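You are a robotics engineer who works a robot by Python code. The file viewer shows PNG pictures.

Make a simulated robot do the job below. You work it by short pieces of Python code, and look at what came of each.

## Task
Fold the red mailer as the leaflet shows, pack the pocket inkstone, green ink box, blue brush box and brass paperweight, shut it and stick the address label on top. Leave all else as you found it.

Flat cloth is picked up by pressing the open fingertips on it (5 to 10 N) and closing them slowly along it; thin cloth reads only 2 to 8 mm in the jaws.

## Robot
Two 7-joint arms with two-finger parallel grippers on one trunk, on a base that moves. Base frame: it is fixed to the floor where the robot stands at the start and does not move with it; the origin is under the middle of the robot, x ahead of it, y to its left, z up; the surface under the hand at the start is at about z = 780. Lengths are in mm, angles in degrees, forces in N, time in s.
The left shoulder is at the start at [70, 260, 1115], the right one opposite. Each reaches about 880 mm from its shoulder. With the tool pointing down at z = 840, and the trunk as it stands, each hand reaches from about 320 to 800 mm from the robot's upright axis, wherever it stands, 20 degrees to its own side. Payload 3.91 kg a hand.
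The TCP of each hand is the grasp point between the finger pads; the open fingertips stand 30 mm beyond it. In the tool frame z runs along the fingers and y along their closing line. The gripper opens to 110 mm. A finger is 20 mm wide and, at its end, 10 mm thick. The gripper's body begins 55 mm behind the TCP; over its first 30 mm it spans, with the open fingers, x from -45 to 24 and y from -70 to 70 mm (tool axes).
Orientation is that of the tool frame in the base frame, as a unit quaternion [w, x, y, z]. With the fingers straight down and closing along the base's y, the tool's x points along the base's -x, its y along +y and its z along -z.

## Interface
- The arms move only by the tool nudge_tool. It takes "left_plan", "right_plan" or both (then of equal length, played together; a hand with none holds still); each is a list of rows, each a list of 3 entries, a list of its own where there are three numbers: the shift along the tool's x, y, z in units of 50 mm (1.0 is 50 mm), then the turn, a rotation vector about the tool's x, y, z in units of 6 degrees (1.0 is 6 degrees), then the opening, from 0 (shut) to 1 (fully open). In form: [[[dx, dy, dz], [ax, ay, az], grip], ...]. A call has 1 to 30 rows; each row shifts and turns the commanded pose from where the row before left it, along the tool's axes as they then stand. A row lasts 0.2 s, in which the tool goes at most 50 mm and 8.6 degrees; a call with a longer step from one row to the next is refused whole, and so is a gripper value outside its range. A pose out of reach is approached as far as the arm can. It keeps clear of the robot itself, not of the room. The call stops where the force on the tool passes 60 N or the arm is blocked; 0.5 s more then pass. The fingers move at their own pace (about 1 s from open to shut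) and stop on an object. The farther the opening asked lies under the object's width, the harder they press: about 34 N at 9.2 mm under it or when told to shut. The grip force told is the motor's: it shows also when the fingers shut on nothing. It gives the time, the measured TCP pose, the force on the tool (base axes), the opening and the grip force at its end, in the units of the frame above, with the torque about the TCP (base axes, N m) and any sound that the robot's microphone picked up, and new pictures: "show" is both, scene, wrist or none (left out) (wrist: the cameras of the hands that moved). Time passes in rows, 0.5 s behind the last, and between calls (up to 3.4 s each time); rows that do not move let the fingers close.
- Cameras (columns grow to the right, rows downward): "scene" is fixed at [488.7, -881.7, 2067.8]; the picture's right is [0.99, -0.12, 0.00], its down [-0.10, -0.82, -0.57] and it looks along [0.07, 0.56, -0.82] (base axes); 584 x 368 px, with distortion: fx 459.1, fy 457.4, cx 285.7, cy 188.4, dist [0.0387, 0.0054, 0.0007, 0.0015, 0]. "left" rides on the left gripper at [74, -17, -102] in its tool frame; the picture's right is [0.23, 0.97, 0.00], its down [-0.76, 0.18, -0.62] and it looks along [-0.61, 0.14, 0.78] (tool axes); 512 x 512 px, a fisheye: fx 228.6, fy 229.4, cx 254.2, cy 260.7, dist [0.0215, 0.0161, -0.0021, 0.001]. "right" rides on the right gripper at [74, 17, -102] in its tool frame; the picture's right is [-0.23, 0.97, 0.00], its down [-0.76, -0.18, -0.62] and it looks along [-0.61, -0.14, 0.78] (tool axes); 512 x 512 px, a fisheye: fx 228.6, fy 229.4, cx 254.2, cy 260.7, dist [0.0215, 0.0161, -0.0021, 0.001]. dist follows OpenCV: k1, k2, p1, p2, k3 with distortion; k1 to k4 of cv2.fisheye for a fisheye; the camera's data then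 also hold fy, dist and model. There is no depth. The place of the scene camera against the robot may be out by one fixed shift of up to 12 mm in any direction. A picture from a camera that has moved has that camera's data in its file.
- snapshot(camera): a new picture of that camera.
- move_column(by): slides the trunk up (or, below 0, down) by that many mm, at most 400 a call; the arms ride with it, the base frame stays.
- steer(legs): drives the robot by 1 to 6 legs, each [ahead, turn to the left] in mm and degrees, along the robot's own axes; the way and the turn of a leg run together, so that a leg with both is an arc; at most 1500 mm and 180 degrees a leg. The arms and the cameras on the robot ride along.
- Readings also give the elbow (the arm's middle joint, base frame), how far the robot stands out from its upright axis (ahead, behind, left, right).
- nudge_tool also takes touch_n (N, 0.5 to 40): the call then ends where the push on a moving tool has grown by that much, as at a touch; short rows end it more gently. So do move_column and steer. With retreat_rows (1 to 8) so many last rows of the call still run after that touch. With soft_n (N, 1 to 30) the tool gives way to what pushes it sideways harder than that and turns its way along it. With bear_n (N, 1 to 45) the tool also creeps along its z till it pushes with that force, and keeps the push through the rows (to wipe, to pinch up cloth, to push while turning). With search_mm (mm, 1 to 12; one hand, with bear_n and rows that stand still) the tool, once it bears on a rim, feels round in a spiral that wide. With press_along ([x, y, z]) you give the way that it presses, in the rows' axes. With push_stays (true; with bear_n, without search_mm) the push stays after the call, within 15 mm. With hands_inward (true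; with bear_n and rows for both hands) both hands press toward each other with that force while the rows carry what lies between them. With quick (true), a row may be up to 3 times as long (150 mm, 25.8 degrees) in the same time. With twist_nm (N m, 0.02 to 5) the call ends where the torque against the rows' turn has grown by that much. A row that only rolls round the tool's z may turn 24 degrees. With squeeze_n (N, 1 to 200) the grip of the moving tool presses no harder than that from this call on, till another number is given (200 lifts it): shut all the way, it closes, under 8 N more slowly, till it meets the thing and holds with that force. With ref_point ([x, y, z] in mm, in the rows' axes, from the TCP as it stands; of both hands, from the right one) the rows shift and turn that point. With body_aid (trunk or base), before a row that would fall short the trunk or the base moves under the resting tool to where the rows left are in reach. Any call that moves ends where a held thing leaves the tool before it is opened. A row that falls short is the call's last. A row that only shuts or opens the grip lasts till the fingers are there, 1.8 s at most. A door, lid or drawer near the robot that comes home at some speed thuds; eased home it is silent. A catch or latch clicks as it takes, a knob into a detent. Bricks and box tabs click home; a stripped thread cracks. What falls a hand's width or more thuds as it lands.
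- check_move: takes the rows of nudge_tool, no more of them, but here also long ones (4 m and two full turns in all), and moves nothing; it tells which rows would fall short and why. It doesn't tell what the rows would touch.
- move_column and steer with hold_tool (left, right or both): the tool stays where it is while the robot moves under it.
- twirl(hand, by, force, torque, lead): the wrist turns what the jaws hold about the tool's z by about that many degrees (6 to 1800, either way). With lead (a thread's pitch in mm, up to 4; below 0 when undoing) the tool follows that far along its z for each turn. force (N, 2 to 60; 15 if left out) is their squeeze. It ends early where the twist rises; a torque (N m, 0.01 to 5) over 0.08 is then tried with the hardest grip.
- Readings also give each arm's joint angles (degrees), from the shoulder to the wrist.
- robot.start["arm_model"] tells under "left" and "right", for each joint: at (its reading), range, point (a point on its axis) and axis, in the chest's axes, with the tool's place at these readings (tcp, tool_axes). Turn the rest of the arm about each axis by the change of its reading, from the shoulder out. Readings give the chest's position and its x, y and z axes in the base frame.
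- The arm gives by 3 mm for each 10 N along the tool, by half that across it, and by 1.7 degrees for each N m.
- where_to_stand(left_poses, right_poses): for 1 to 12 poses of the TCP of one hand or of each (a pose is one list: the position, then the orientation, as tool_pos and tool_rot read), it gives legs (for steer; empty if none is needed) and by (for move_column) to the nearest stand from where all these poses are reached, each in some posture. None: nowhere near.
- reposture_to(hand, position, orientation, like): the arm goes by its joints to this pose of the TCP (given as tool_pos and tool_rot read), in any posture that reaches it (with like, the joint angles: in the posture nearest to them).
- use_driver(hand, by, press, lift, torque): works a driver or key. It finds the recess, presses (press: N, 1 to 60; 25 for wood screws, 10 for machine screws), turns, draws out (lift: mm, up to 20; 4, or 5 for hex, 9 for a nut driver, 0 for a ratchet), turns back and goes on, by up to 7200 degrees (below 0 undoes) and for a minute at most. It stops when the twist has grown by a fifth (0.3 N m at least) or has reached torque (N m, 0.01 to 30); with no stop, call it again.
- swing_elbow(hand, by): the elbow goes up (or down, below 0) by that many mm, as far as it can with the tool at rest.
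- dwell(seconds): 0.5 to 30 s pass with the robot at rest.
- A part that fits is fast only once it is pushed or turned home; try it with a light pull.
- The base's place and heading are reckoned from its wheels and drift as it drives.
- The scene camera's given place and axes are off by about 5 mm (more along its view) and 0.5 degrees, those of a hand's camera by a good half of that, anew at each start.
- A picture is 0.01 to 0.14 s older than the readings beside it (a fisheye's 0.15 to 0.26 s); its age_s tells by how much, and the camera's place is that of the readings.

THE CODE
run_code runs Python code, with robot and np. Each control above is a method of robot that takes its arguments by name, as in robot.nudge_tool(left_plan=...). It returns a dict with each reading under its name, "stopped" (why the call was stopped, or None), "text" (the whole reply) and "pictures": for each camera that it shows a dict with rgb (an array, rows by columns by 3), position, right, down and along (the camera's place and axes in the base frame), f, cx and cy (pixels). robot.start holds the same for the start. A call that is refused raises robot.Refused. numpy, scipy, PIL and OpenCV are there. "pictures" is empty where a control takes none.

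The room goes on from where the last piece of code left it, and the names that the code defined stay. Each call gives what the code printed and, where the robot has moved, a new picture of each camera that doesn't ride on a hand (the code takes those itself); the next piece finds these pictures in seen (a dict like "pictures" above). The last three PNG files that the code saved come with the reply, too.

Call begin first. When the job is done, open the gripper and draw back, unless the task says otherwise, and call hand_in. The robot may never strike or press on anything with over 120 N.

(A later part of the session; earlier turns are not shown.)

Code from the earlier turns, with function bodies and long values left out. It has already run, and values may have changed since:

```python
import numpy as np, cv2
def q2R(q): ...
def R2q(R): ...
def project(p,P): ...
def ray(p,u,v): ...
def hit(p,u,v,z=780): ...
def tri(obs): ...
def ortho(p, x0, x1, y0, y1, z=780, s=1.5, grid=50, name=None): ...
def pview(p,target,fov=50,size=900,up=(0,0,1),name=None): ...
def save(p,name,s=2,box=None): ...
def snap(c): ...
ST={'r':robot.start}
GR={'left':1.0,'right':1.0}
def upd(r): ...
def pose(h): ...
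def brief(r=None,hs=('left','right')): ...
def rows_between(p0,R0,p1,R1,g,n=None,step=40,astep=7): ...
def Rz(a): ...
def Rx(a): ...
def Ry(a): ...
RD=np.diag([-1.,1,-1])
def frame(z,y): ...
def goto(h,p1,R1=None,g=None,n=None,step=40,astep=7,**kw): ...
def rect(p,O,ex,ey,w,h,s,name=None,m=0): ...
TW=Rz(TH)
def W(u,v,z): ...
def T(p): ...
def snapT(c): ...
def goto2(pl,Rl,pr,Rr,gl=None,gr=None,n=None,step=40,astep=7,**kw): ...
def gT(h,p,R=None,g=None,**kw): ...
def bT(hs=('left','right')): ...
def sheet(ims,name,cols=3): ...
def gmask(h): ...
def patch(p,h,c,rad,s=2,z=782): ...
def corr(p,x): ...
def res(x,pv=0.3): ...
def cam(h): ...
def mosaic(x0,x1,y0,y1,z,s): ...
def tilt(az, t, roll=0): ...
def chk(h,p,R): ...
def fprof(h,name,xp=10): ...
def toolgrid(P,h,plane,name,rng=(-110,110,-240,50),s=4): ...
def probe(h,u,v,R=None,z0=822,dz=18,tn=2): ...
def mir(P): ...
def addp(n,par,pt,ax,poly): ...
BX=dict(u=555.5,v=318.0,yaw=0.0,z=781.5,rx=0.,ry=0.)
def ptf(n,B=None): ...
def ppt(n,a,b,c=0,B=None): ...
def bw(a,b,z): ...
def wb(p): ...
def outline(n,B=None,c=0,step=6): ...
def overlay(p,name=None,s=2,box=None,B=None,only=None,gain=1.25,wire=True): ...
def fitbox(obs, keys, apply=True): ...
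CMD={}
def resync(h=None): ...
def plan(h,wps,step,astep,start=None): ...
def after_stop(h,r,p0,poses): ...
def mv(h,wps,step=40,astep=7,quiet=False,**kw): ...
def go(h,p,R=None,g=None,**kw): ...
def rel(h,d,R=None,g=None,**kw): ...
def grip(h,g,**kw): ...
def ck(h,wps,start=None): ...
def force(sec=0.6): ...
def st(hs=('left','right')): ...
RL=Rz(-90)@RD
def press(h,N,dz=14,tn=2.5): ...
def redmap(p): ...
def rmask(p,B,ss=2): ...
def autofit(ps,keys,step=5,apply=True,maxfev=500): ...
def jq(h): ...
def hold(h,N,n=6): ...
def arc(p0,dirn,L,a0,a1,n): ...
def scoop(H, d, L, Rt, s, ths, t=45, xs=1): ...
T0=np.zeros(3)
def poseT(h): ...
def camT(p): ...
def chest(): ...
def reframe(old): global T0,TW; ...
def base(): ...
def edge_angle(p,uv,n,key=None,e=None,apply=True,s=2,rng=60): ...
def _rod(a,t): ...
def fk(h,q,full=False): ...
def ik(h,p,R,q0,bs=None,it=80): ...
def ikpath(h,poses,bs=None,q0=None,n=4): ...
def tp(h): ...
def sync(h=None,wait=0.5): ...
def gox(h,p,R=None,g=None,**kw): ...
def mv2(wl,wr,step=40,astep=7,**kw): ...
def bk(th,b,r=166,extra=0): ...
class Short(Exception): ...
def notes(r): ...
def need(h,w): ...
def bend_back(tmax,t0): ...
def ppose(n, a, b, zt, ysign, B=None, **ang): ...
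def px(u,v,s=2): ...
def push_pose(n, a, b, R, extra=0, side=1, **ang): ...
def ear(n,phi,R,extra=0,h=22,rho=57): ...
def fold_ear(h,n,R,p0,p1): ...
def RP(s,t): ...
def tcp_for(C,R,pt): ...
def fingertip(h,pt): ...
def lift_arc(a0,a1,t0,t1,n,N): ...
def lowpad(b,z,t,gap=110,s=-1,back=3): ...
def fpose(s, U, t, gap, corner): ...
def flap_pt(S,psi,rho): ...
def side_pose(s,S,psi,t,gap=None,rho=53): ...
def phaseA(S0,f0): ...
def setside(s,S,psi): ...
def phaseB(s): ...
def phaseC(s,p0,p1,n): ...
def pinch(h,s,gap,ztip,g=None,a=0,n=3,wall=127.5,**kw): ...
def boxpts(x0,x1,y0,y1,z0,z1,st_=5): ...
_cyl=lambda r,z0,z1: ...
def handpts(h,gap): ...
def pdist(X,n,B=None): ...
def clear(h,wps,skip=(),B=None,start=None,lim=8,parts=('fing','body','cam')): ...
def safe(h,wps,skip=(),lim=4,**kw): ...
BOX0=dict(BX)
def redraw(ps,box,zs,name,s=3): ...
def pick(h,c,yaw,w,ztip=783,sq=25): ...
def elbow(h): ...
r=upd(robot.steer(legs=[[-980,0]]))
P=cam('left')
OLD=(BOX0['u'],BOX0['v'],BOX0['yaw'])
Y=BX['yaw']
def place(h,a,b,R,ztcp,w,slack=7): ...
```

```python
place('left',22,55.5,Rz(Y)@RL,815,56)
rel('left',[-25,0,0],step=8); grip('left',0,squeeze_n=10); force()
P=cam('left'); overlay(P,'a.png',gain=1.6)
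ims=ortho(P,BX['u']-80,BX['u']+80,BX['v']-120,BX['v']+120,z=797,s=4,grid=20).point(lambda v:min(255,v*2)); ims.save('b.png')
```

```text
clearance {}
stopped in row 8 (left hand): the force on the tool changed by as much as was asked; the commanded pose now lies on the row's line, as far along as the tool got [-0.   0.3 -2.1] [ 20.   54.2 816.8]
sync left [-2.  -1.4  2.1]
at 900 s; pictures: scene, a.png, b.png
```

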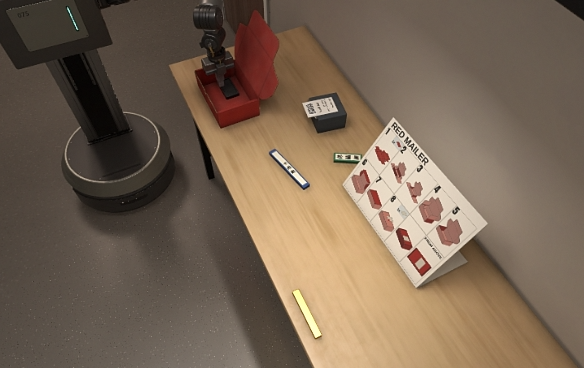

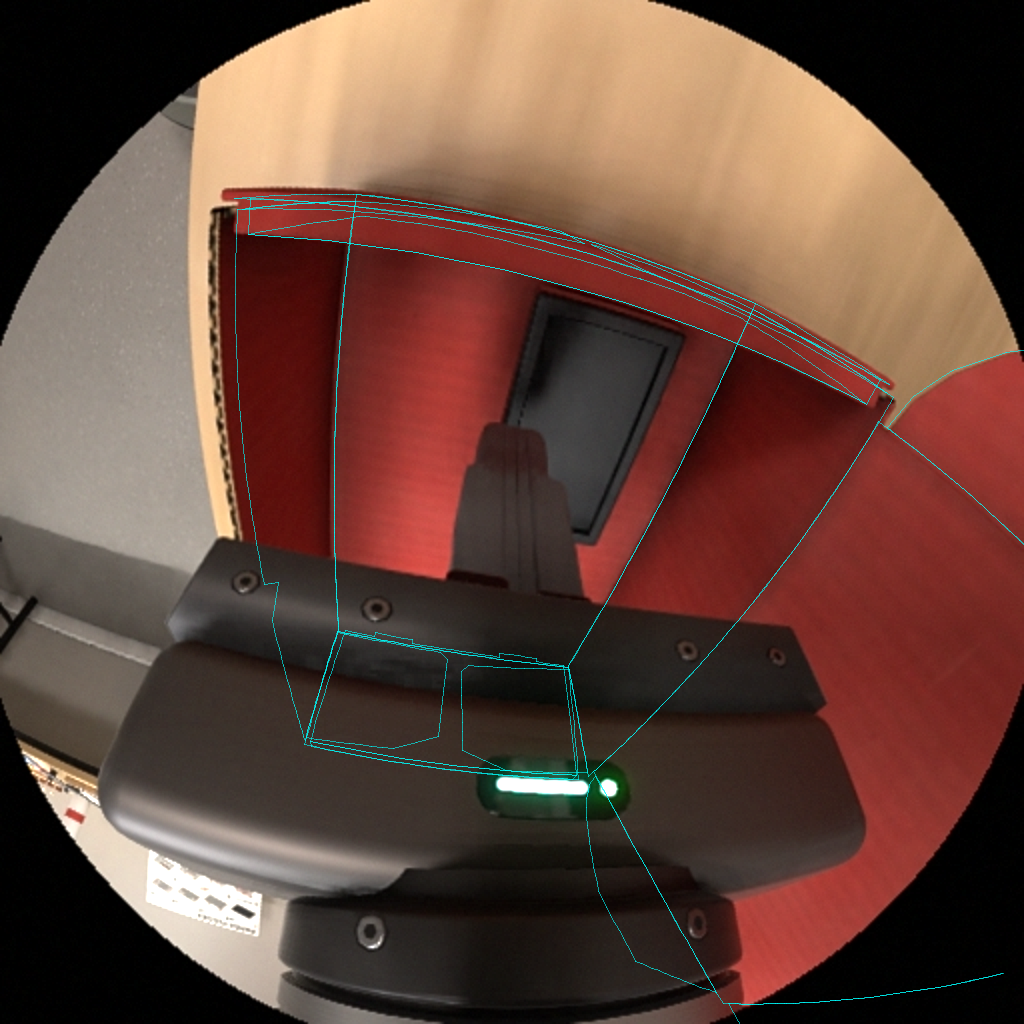

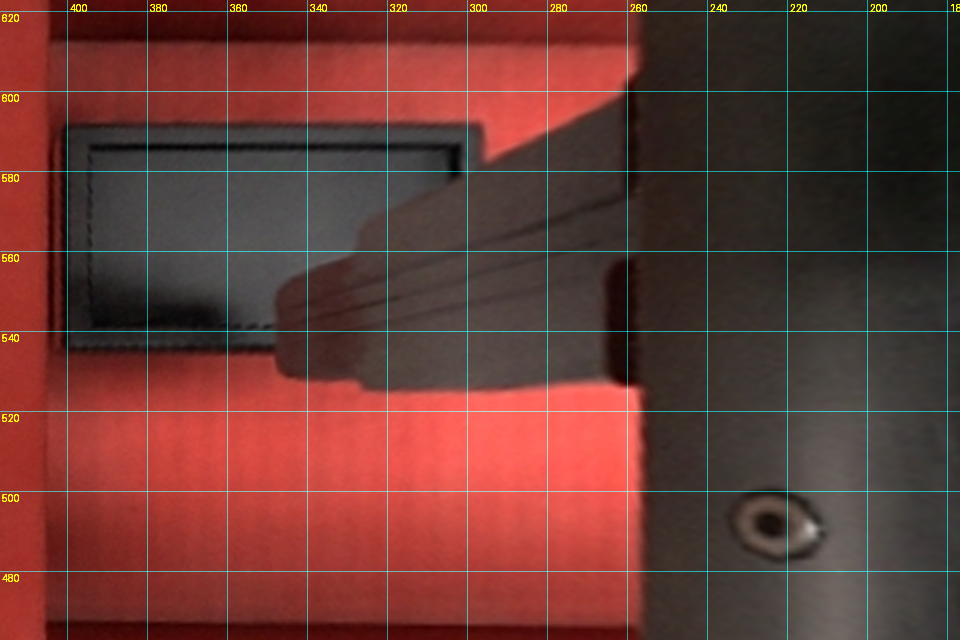

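```python
BX['F']=86
safe('left',[(bw(-24,52,850),),(bw(-24,52,818),)],step=8,skip=('floor',))
r=go('left',bw(6,52,818),step=2.5,touch_n=6); F=force(); print(np.round(F['left'],1))
rel('left',[-8,0,0]); safe('left',[(bw(-10,50,930),),(bw(-40,0,965),None,1.0)],step=20,skip=('floor',)); force()
P=cam('left'); autofit([P],['u','v','yaw'],step=2); overlay(P,'a.png',gain=1.5); OLD=(BX['u'],BX['v'],BX['yaw'])
```

```text
[-1.1 -0.6  0.5]
fit {'u': 548.3, 'v': 296.1, 'yaw': -0.2} cost 1254 -> 308
at 909 s; pictures: scene, a.png
```

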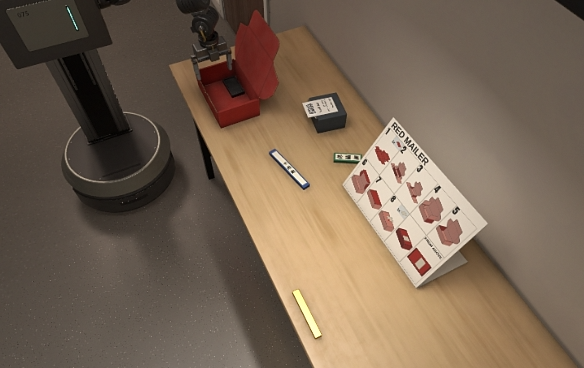

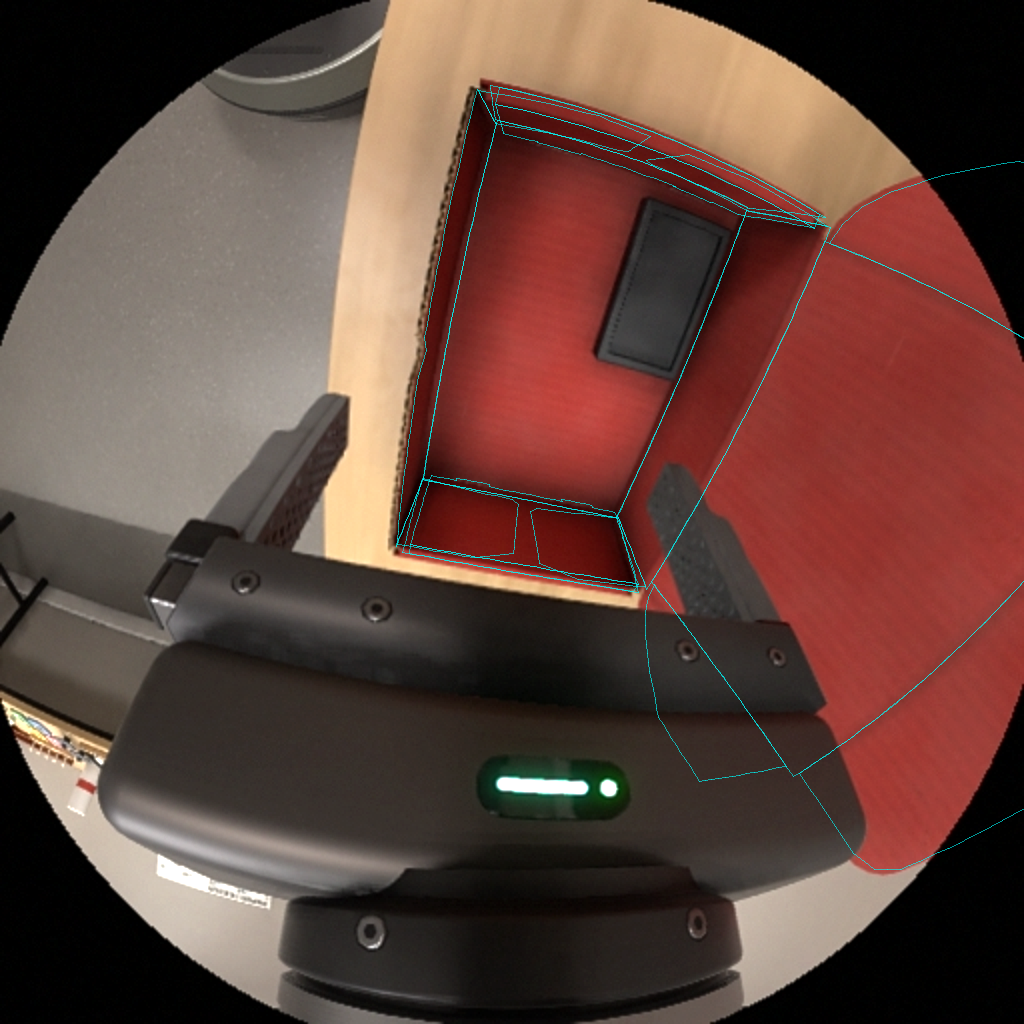

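```python
def armclear(h,q,bs=None):
    bs=base() if bs is None else bs; C=Rz(bs[3]); P_,R_,pts,_=fk(h,q,True); W_=pts@C.T+bs[:3]
    X=np.r_[np.linspace(W_[1],W_[3],20),np.linspace(W_[3],W_[4],14),np.linspace(W_[4],W_[5],5)]
    d=min(pdist(X,n).min() for n in ['lid','tuck','dL','dR'])-62
    return round(float(d))
for bs in [np.array([44,300,1091,-90.]),np.array([44,150,1091,-90.]),np.array([44,250,1150,-90.]),np.array([44,100,1091,-60.])]:
    print(bs)
    for p in [[824,-150,950],[824,-150,815],[606,-108,815]]:
        q,err,m,el=ik('left',p,Rz(-200)@RD,jq('left'),bs); print('  ',round(err),round(m),np.round(q),np.round(el),armclear('left',q,bs))
```

```text
[  44.  300. 1091.  -90.]
   405 0 [ 129.   49. -147.   33.  -78.   65.  -50.] [ 579.   12. 1236.] 215
   58 0 [  94.   53. -147.   20.  -64.   55.  -41.] [ 594.  -15. 1083.] 123
   0 6 [ 117.   75. -128.  102.  -78.    4.    5.] [ 664.  115. 1129.] 51
[  44.  150. 1091.  -90.]
   271 0 [ 165.   77. -147.   52.  -84.    4.  -53.] [ 669.   28. 1182.] 143
   27 0 [ 111.   88. -115.   59.  -84.    3.  -49.] [ 681.   36. 1094.] 76
   0 17 [  9. 112. -39. 127. -54.   1.   8.] [ 662.   76. 1217.] 134
[  44.  250. 1150.  -90.]
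   4 0 [ 116.   63. -142.   33.  -84.   30.  -53.] [ 633.    1. 1212.] 190
   0 16 [  91.   66. -126.   36.  -68.   28.  -45.] [ 639.    2. 1135.] 133
   0 10 [  99.   83. -116.  107.  -74.   -4.    4.] [ 676.  105. 1149.] 64
[  44.  100. 1091.  -60.]
   0 3 [ 115.   34. -144.   41.  -80.   42.  -49.] [ 625.    2. 1205.] 186
   0 14 [ 100.   40. -130.   46.  -70.   28.  -41.] [ 650.   17. 1127.] 115
   0 16 [ 111.   52. -126.  114.  -68.    5.    9.] [ 670.  102. 1166.] 80
at 909 s; pictures: none, as the robot has not moved
```

```python
safe('left',[([450,290,975],)]); print(elbow('left'))
r=upd(robot.steer(legs=[[670,0],[0,31]])); print(r['stopped'],base()); resync(); sync(); print(elbow('left')); st(['left'])
w=[([680,-150,950],Rz(-150)@RD),([760,-130,930],Rz(-200)@RD)]; need('left',w); mv('left',w,step=25); sync('left'); print(elbow('left'),armclear('left',jq('left')))
PA=cam('left'); save(PA,'a.png'); ortho(PA,520,950,-300,100,z=798,s=2.4,name='b.png')
```

```text
[ 568.  503. 1263.]
None [  31.2   94.7 1093.   -59.3]
[ 630.  132. 1265.]
  left [ 635.6 -110.6  971.1] err [-0.5  1.2 -1.6] [-0.   0.1 -0.2] F [ 0.1 -0.1 -0.1] gap 109.9 gf 0.1 J [ 134   49 -131  105  -78   25  139]
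[ 633.   78. 1230.] 154
at 921 s; pictures: scene, a.png, b.png
```

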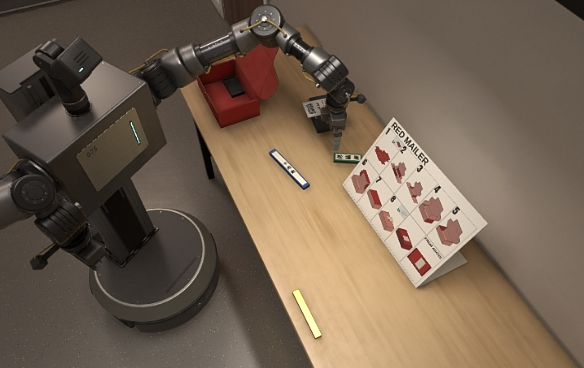

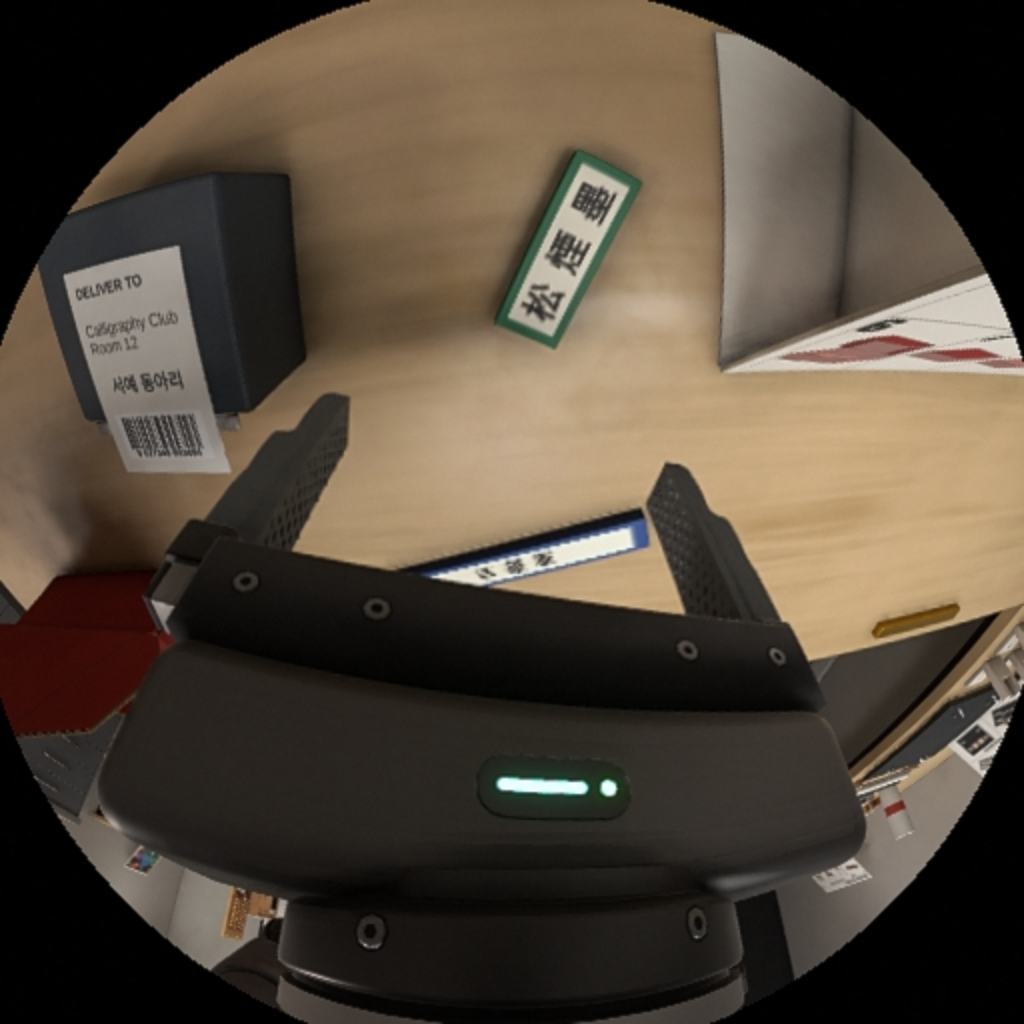

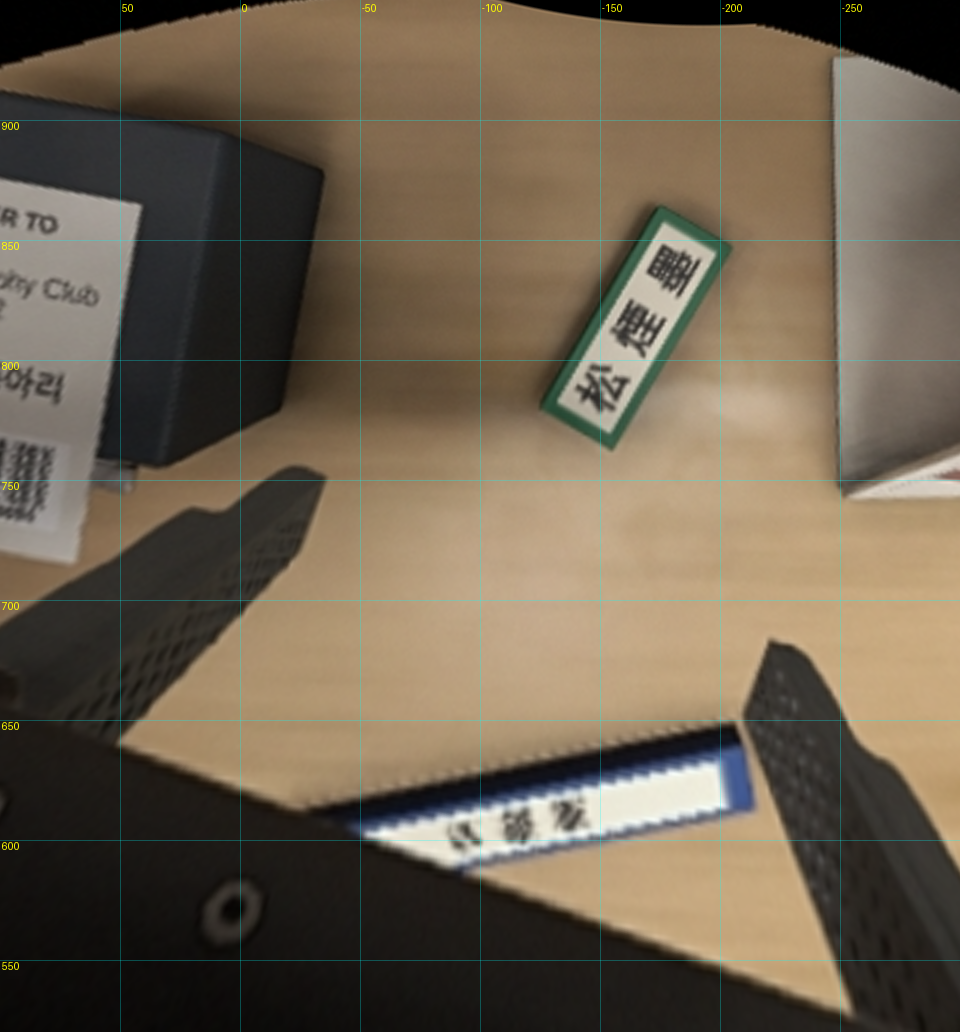

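```python
RG=Rz(-30.5)@RD
w=[([760,-130,930],Rz(-110)@RD,0.6),([790,-150,920],RG),([813,-163,890],RG)]; need('left',w); mv('left',w,step=20); sync('left'); PB=cam('left'); st(['left'])
redraw([PA,PB],(750,880,-220,-110),[798],'a.png',s=5); save(PB,'b.png')
```

```text
left [ 811.  -163.4  889.5] err [-0.5 -0.  -1.2] [-0.  0.  0.] F [-0.3  0.1  0.3] gap 65.5 gf 0.1 J [ 107   35 -133   41  -78   33  123]
at 928 s; pictures: scene, a.png, b.png
```

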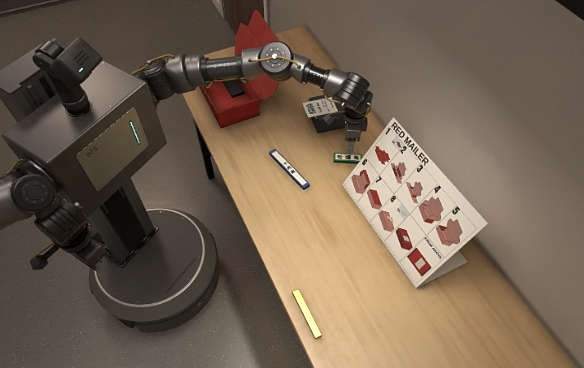

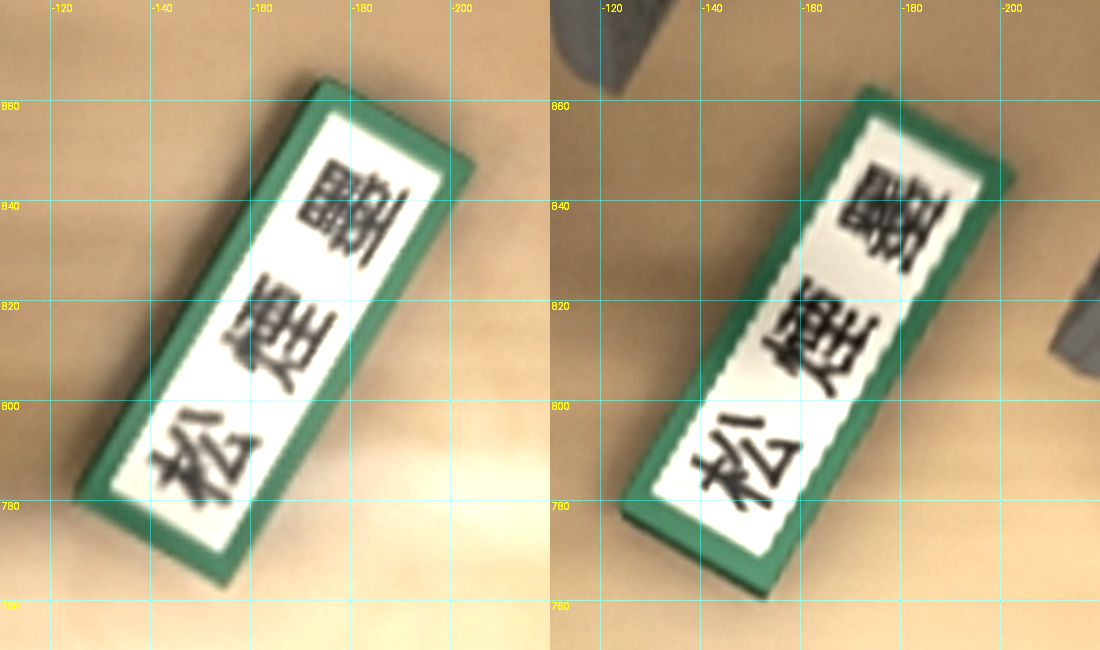

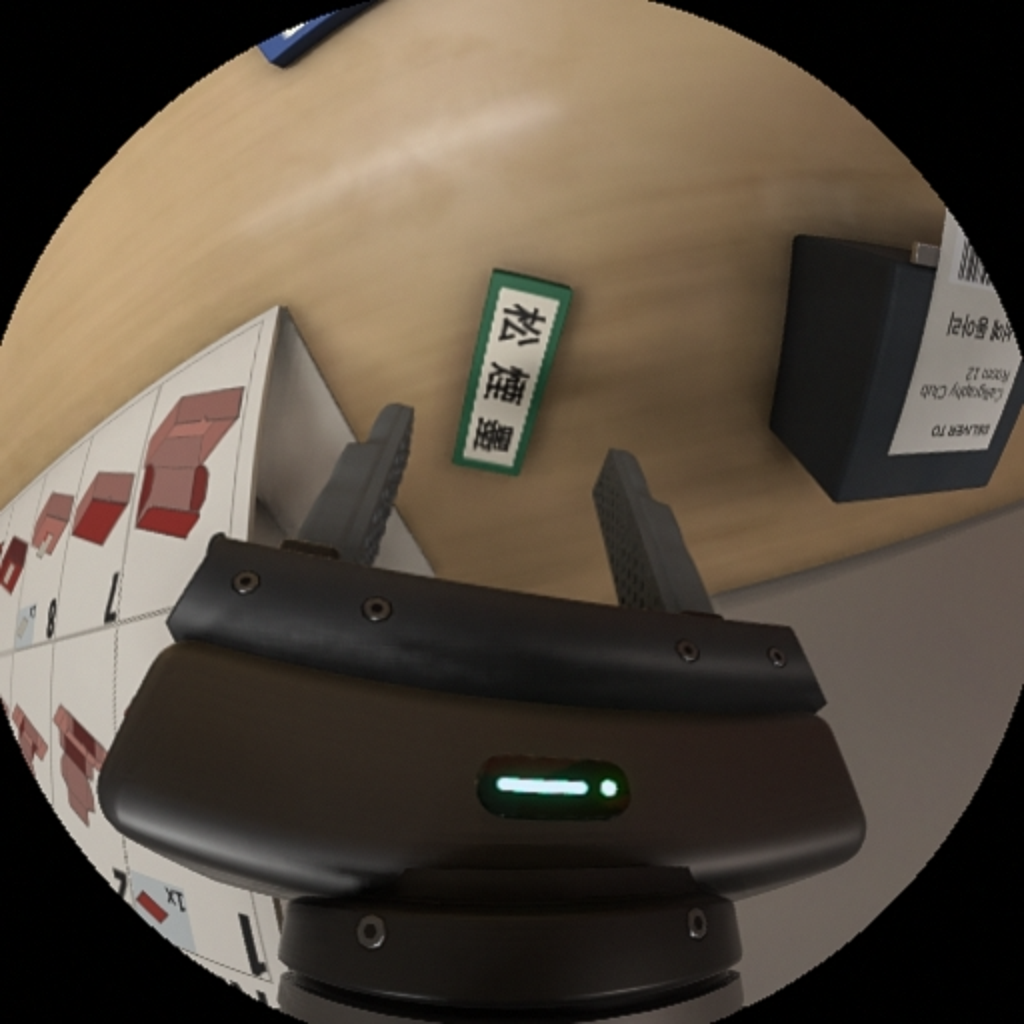

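```python
pick('left',(812.5,-163.7),-30.5,34,ztip=786,sq=14)
rel('left',[0,0,60],step=12); ZG=30+6
w=[([760,-140,920],RG),([640,-130,960],Rz(-60)@RD)]; need('left',w); mv('left',w,step=20); sync('left'); PC=cam('left'); save(PC,'a.png'); st(['left']); print(elbow('left'))
ortho(PC,540,700,-240,20,z=798,s=4,grid=20,name='b.png')
```

```text
at [ 813.9 -163.5  816.9]
  left [ 813.5 -163.8  816. ] err [-0.4 -0.3 -0.9] [ 0.1 -0.   0.1] F [-0.1 -0.   0.2] gap 35.2 gf 11.9 J [  99   35 -132   40  -71   32  126]
load [-0.3 -0.  -0.5] 35.2
  left [ 637.5 -128.9  959.1] err [-0.   0.8  0.5] [-0.  -0.1 -0.1] F [ 0.3 -0.3 -0.3] gap 35.2 gf 11.8 J [ 131   47 -131  103  -76   24  138]
[ 629.  111. 1259.]
at 944 s; pictures: scene, a.png, b.png
```

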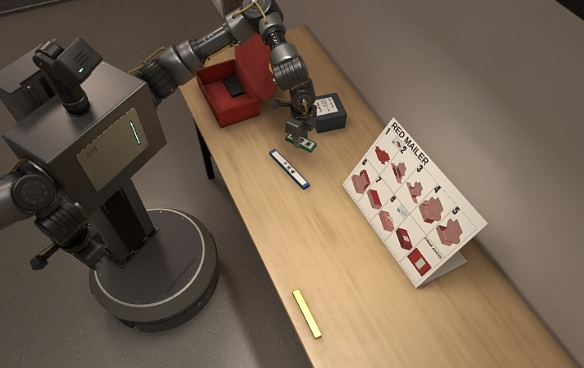

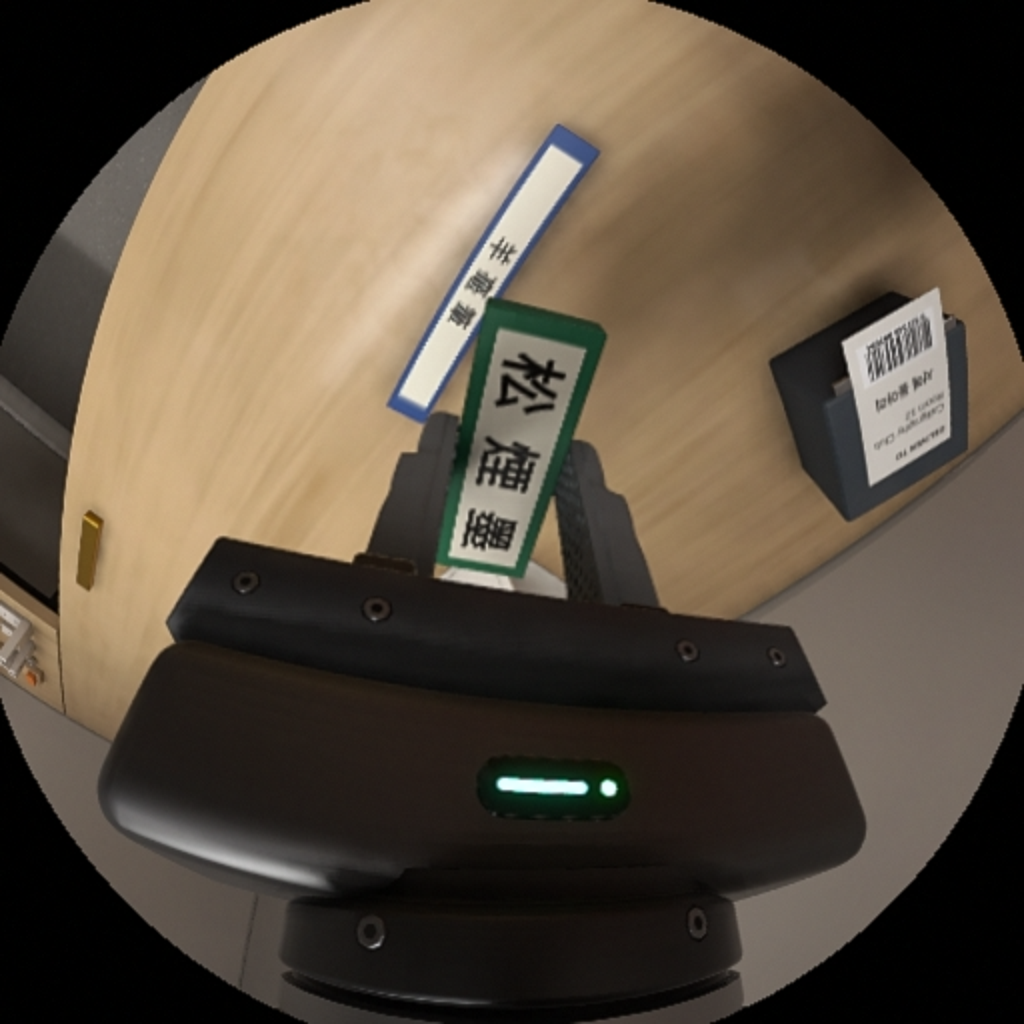

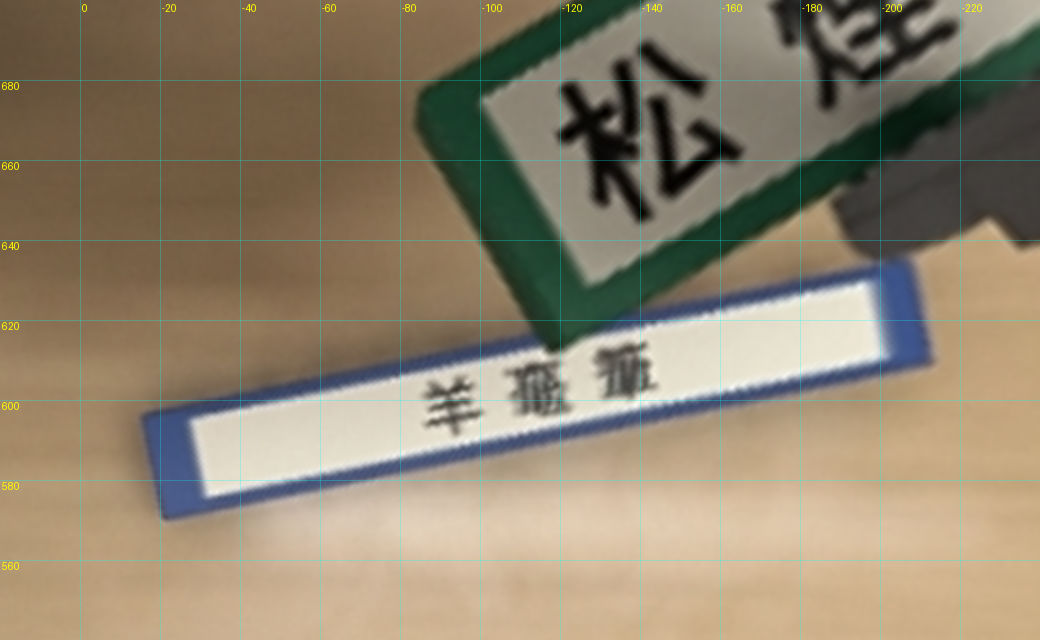

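```python
def to_box(legs):
    r=upd(robot.steer(legs=legs)); print(r['stopped'],base()); resync(); sync()
    go('left',[500,290,965],RL,step=20); sync('left')
    P=cam('left'); autofit([P],['u','v','yaw'],step=10); autofit([P],['u','v','yaw'],step=2); reframe(OLD); sync(wait=0); return cam('left')
P=to_box([[0,-31],[-675,0]]); Y=BX['yaw']; overlay(P,'a.png',gain=1.4); print(base())
```

```text
None [  54.1  764.8 1092.3  -91.9]
sync left [ 0.2 -1.1  3.5]
fit {'u': 547.0, 'v': 292.5, 'yaw': -0.9} cost 930 -> 205
fit {'u': 547.0, 'v': 292.5, 'yaw': -0.9} cost 205 -> 202
[  48.8  763.6 1092.3  -91.2]
at 951 s; pictures: scene, a.png
```

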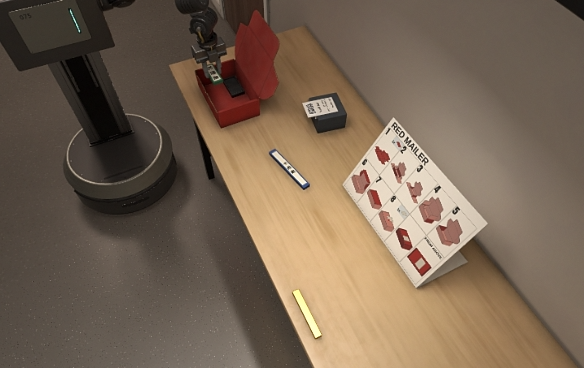

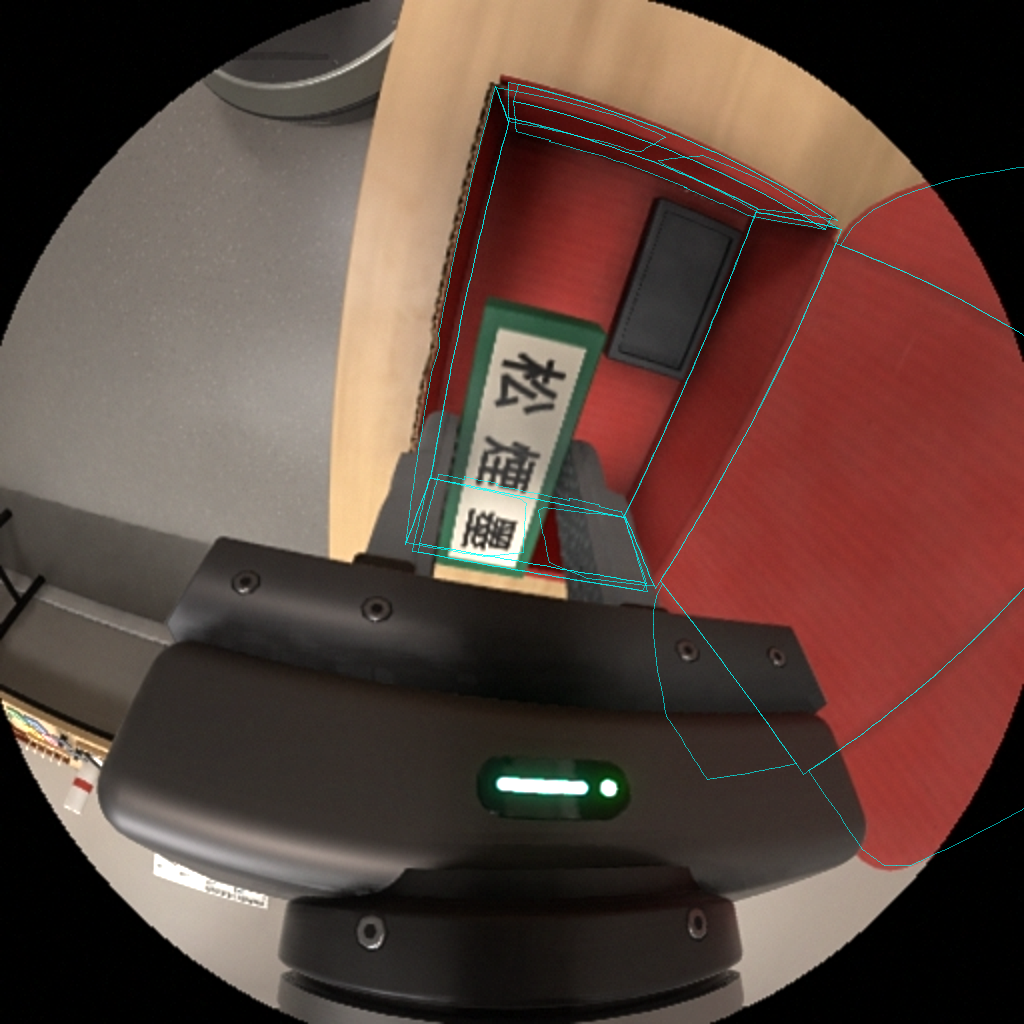

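```python
import time, inspect
print(base()); print(BX)
p=cam('left'); save(p,'l.png') if 'name' in inspect.signature(save).parameters or True else None
print(tp('left'))
```

```text
[  48.8  763.6 1092.3  -91.2]
{'u': 548.3145117996057, 'v': 296.07267260446883, 'yaw': -0.22656202623414884, 'z': 781.5, 'rx': 0.0, 'ry': 0.0, 'F': 86, 'B': 85.48012681859367, 'lid': -19.191417284166334, 'tuck': 0.0, 'eFL': 87.3554207985418, 'eBL': 88.47771234862694, 'dL': -8.124560073349889, 'SL': 90, 'spL': 90.0, 'IL': 90.0, 'eFR': 89.9737635960039, 'eBR': 87.46447192606341, 'dR': 0.0, 'SR': 90, 'spR': 90.0, 'IR': 90.0}
(array([499.34619712, 292.0768748 , 963.02582076]), array([[-0.0070846 ,  0.99997457,  0.00081309],
       [ 0.99997419,  0.00708362,  0.0011984 ],
       [ 0.00119261,  0.00082156, -0.99999895]]))
at 951 s; pictures: l.png
```

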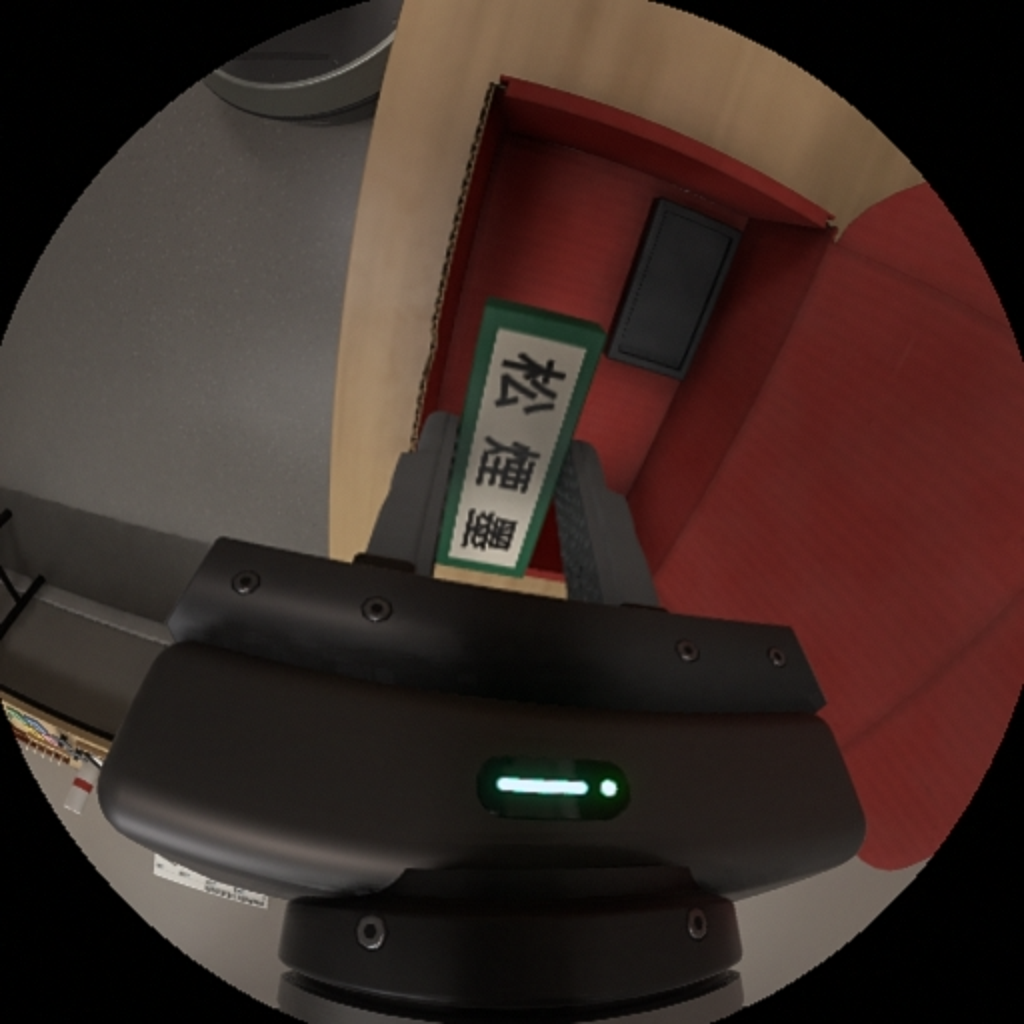

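```python
Y=BX['yaw']
place('left',22,-56,Rz(Y)@RL,819,35)
p=cam('left'); save(p,'l.png')
```

```text
clearance {}
stopped in row 7 (left hand): the force on the tool changed by as much as was asked; the commanded pose now lies on the row's line, as far along as the tool got [-0.2  0.5  0.5] [ 22.5 -54.2 819.5]
at 963 s; pictures: scene, l.png
```

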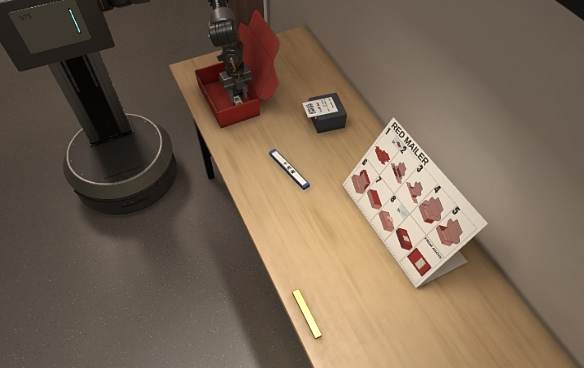

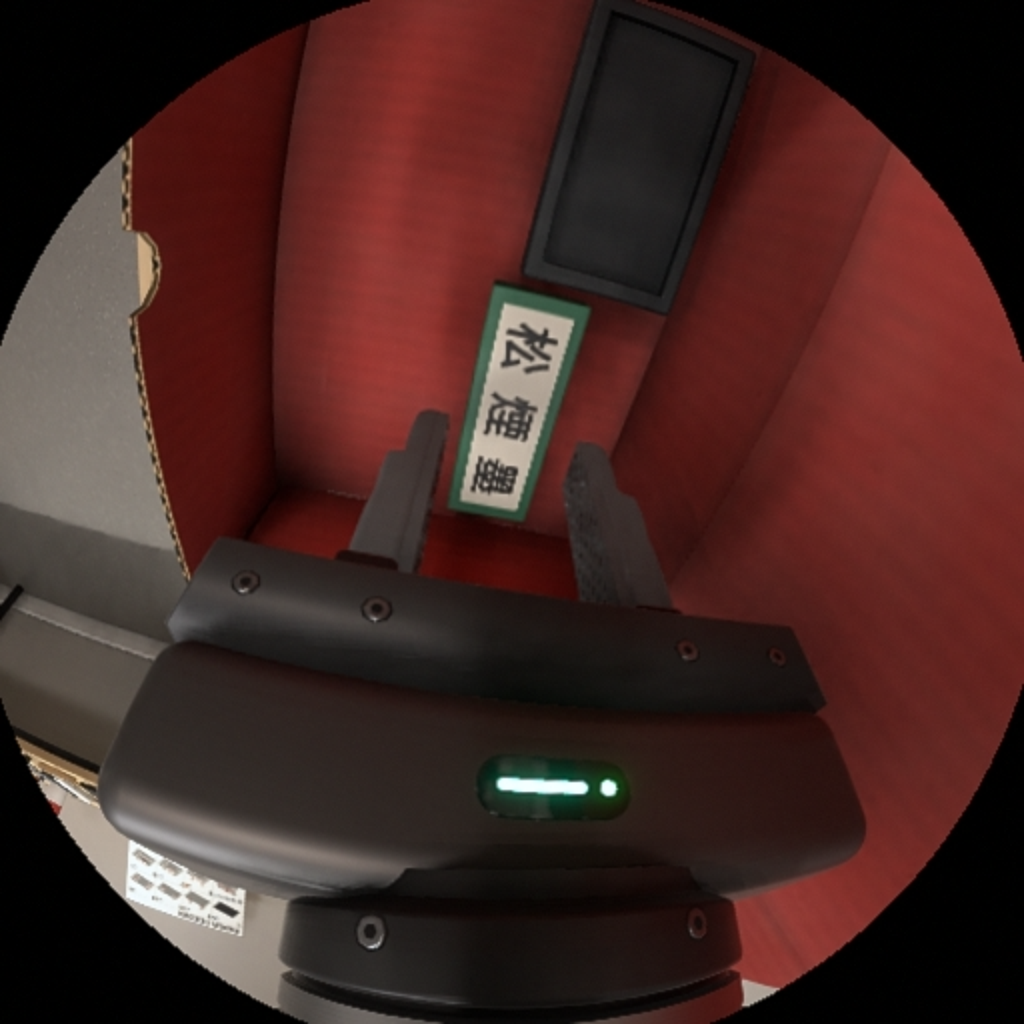

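```python
R=Rz(Y)@RL
go('left',bw(-15,-55,855),R,0,step=10); grip('left',0); sync('left')
safe('left',[(bw(-15,-55,818),R)],skip=('floor',('fing','table')),step=8)
r=go('left',bw(17,-55,818),R,step=3,touch_n=4); print(np.round(wb(tp('left')[0]),1))
go('left',bw(5,-55,818),R,step=6); go('left',bw(5,-55,900),R,step=20); go('left',[500,290,965],RL,step=20); sync('left')
p=cam('left'); save(p,'l.png'); ortho(p,450,650,150,450,z=800,s=3,grid=25,name='o.png')
```

```text
[ 17.9 -53.7 817.9]
at 974 s; pictures: scene, l.png, o.png
```

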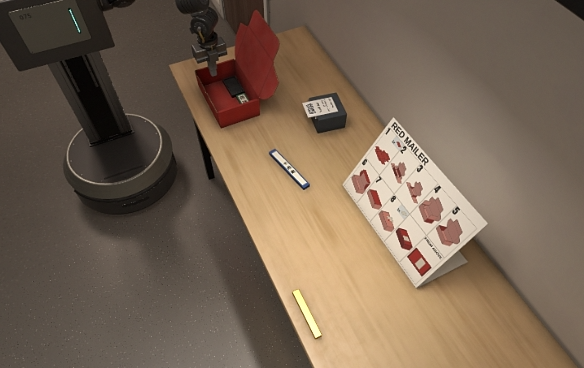

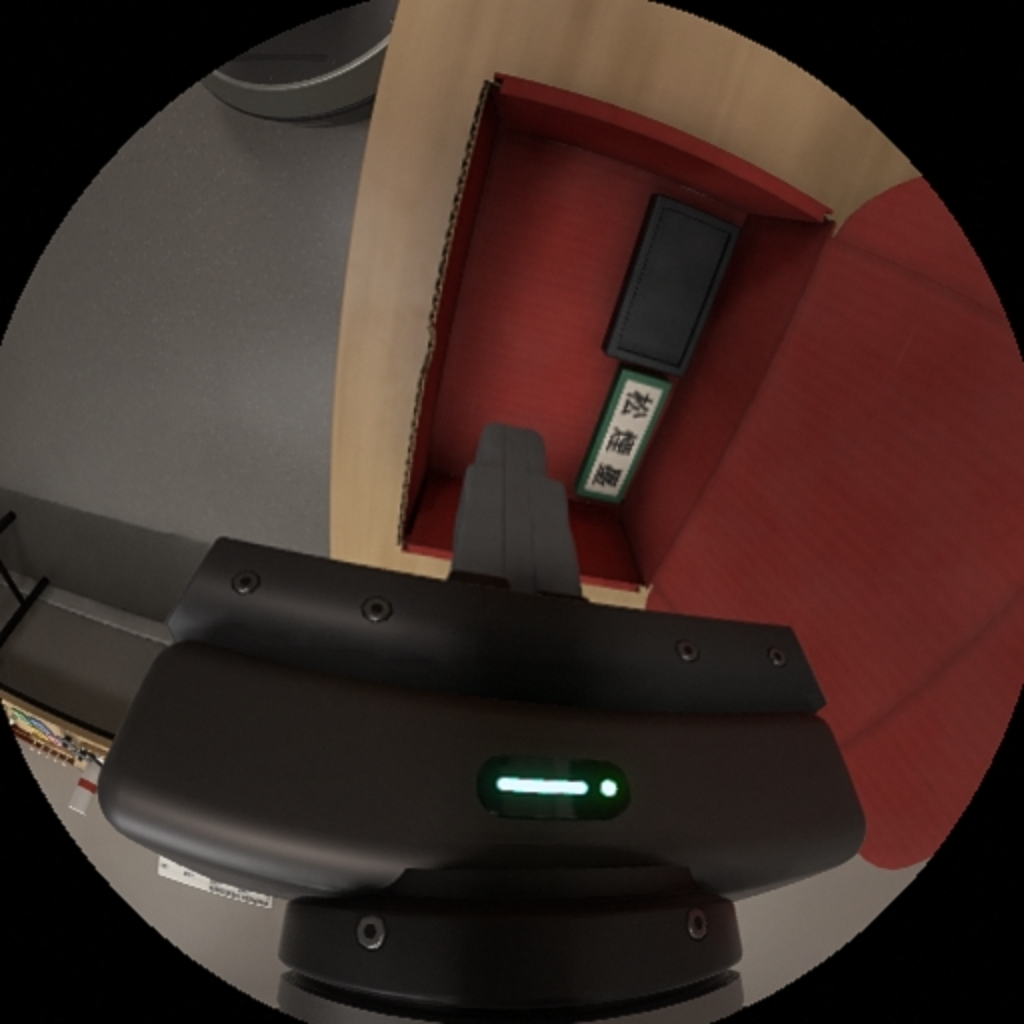

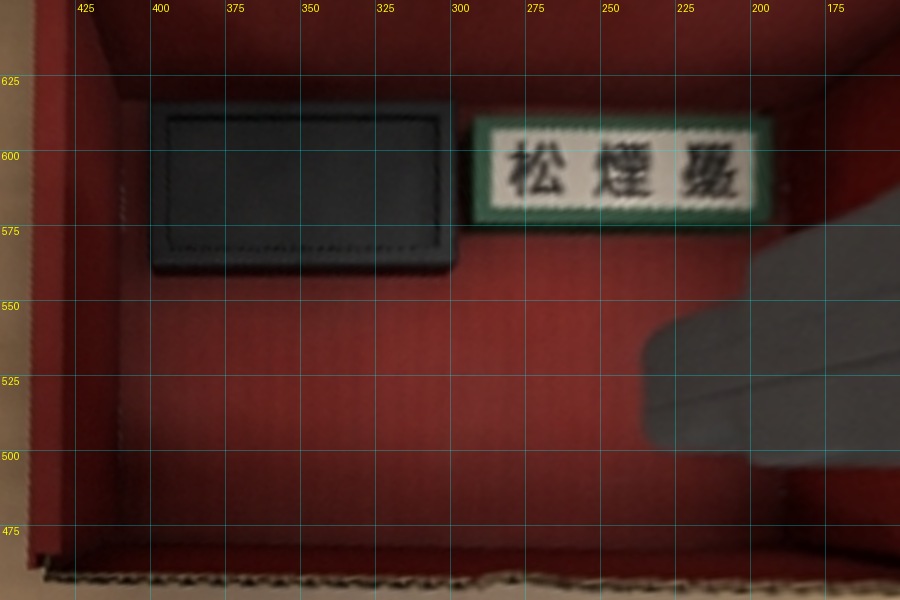

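```python
go('left',[450,290,975],RL,step=20); sync('left')
r=upd(robot.steer(legs=[[670,0],[0,31]])); print(r['stopped'],base()); resync(); sync()
print(tp('left')[0])
Rb=Rz(-78.5)@RD
need('left',[([595,-114,930],Rb),([603,-114,815],)])
go('left',[603,-150,930],Rb,0.6,step=25); sync('left'); p1=cam('left')
go('left',[603,-114,870],Rb,0.6,step=25); sync('left'); p2=cam('left')
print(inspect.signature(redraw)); 
ortho(p1,530,680,-240,10,z=798,s=3,grid=25,name='o1.png');ortho(p2,530,680,-240,10,z=798,s=3,grid=25,name='o2.png'); save(p2,'l.png')
```

```text
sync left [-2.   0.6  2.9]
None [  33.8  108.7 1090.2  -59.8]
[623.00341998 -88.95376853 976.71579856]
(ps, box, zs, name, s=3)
at 985 s; pictures: scene, o1.png, o2.png, l.png
```

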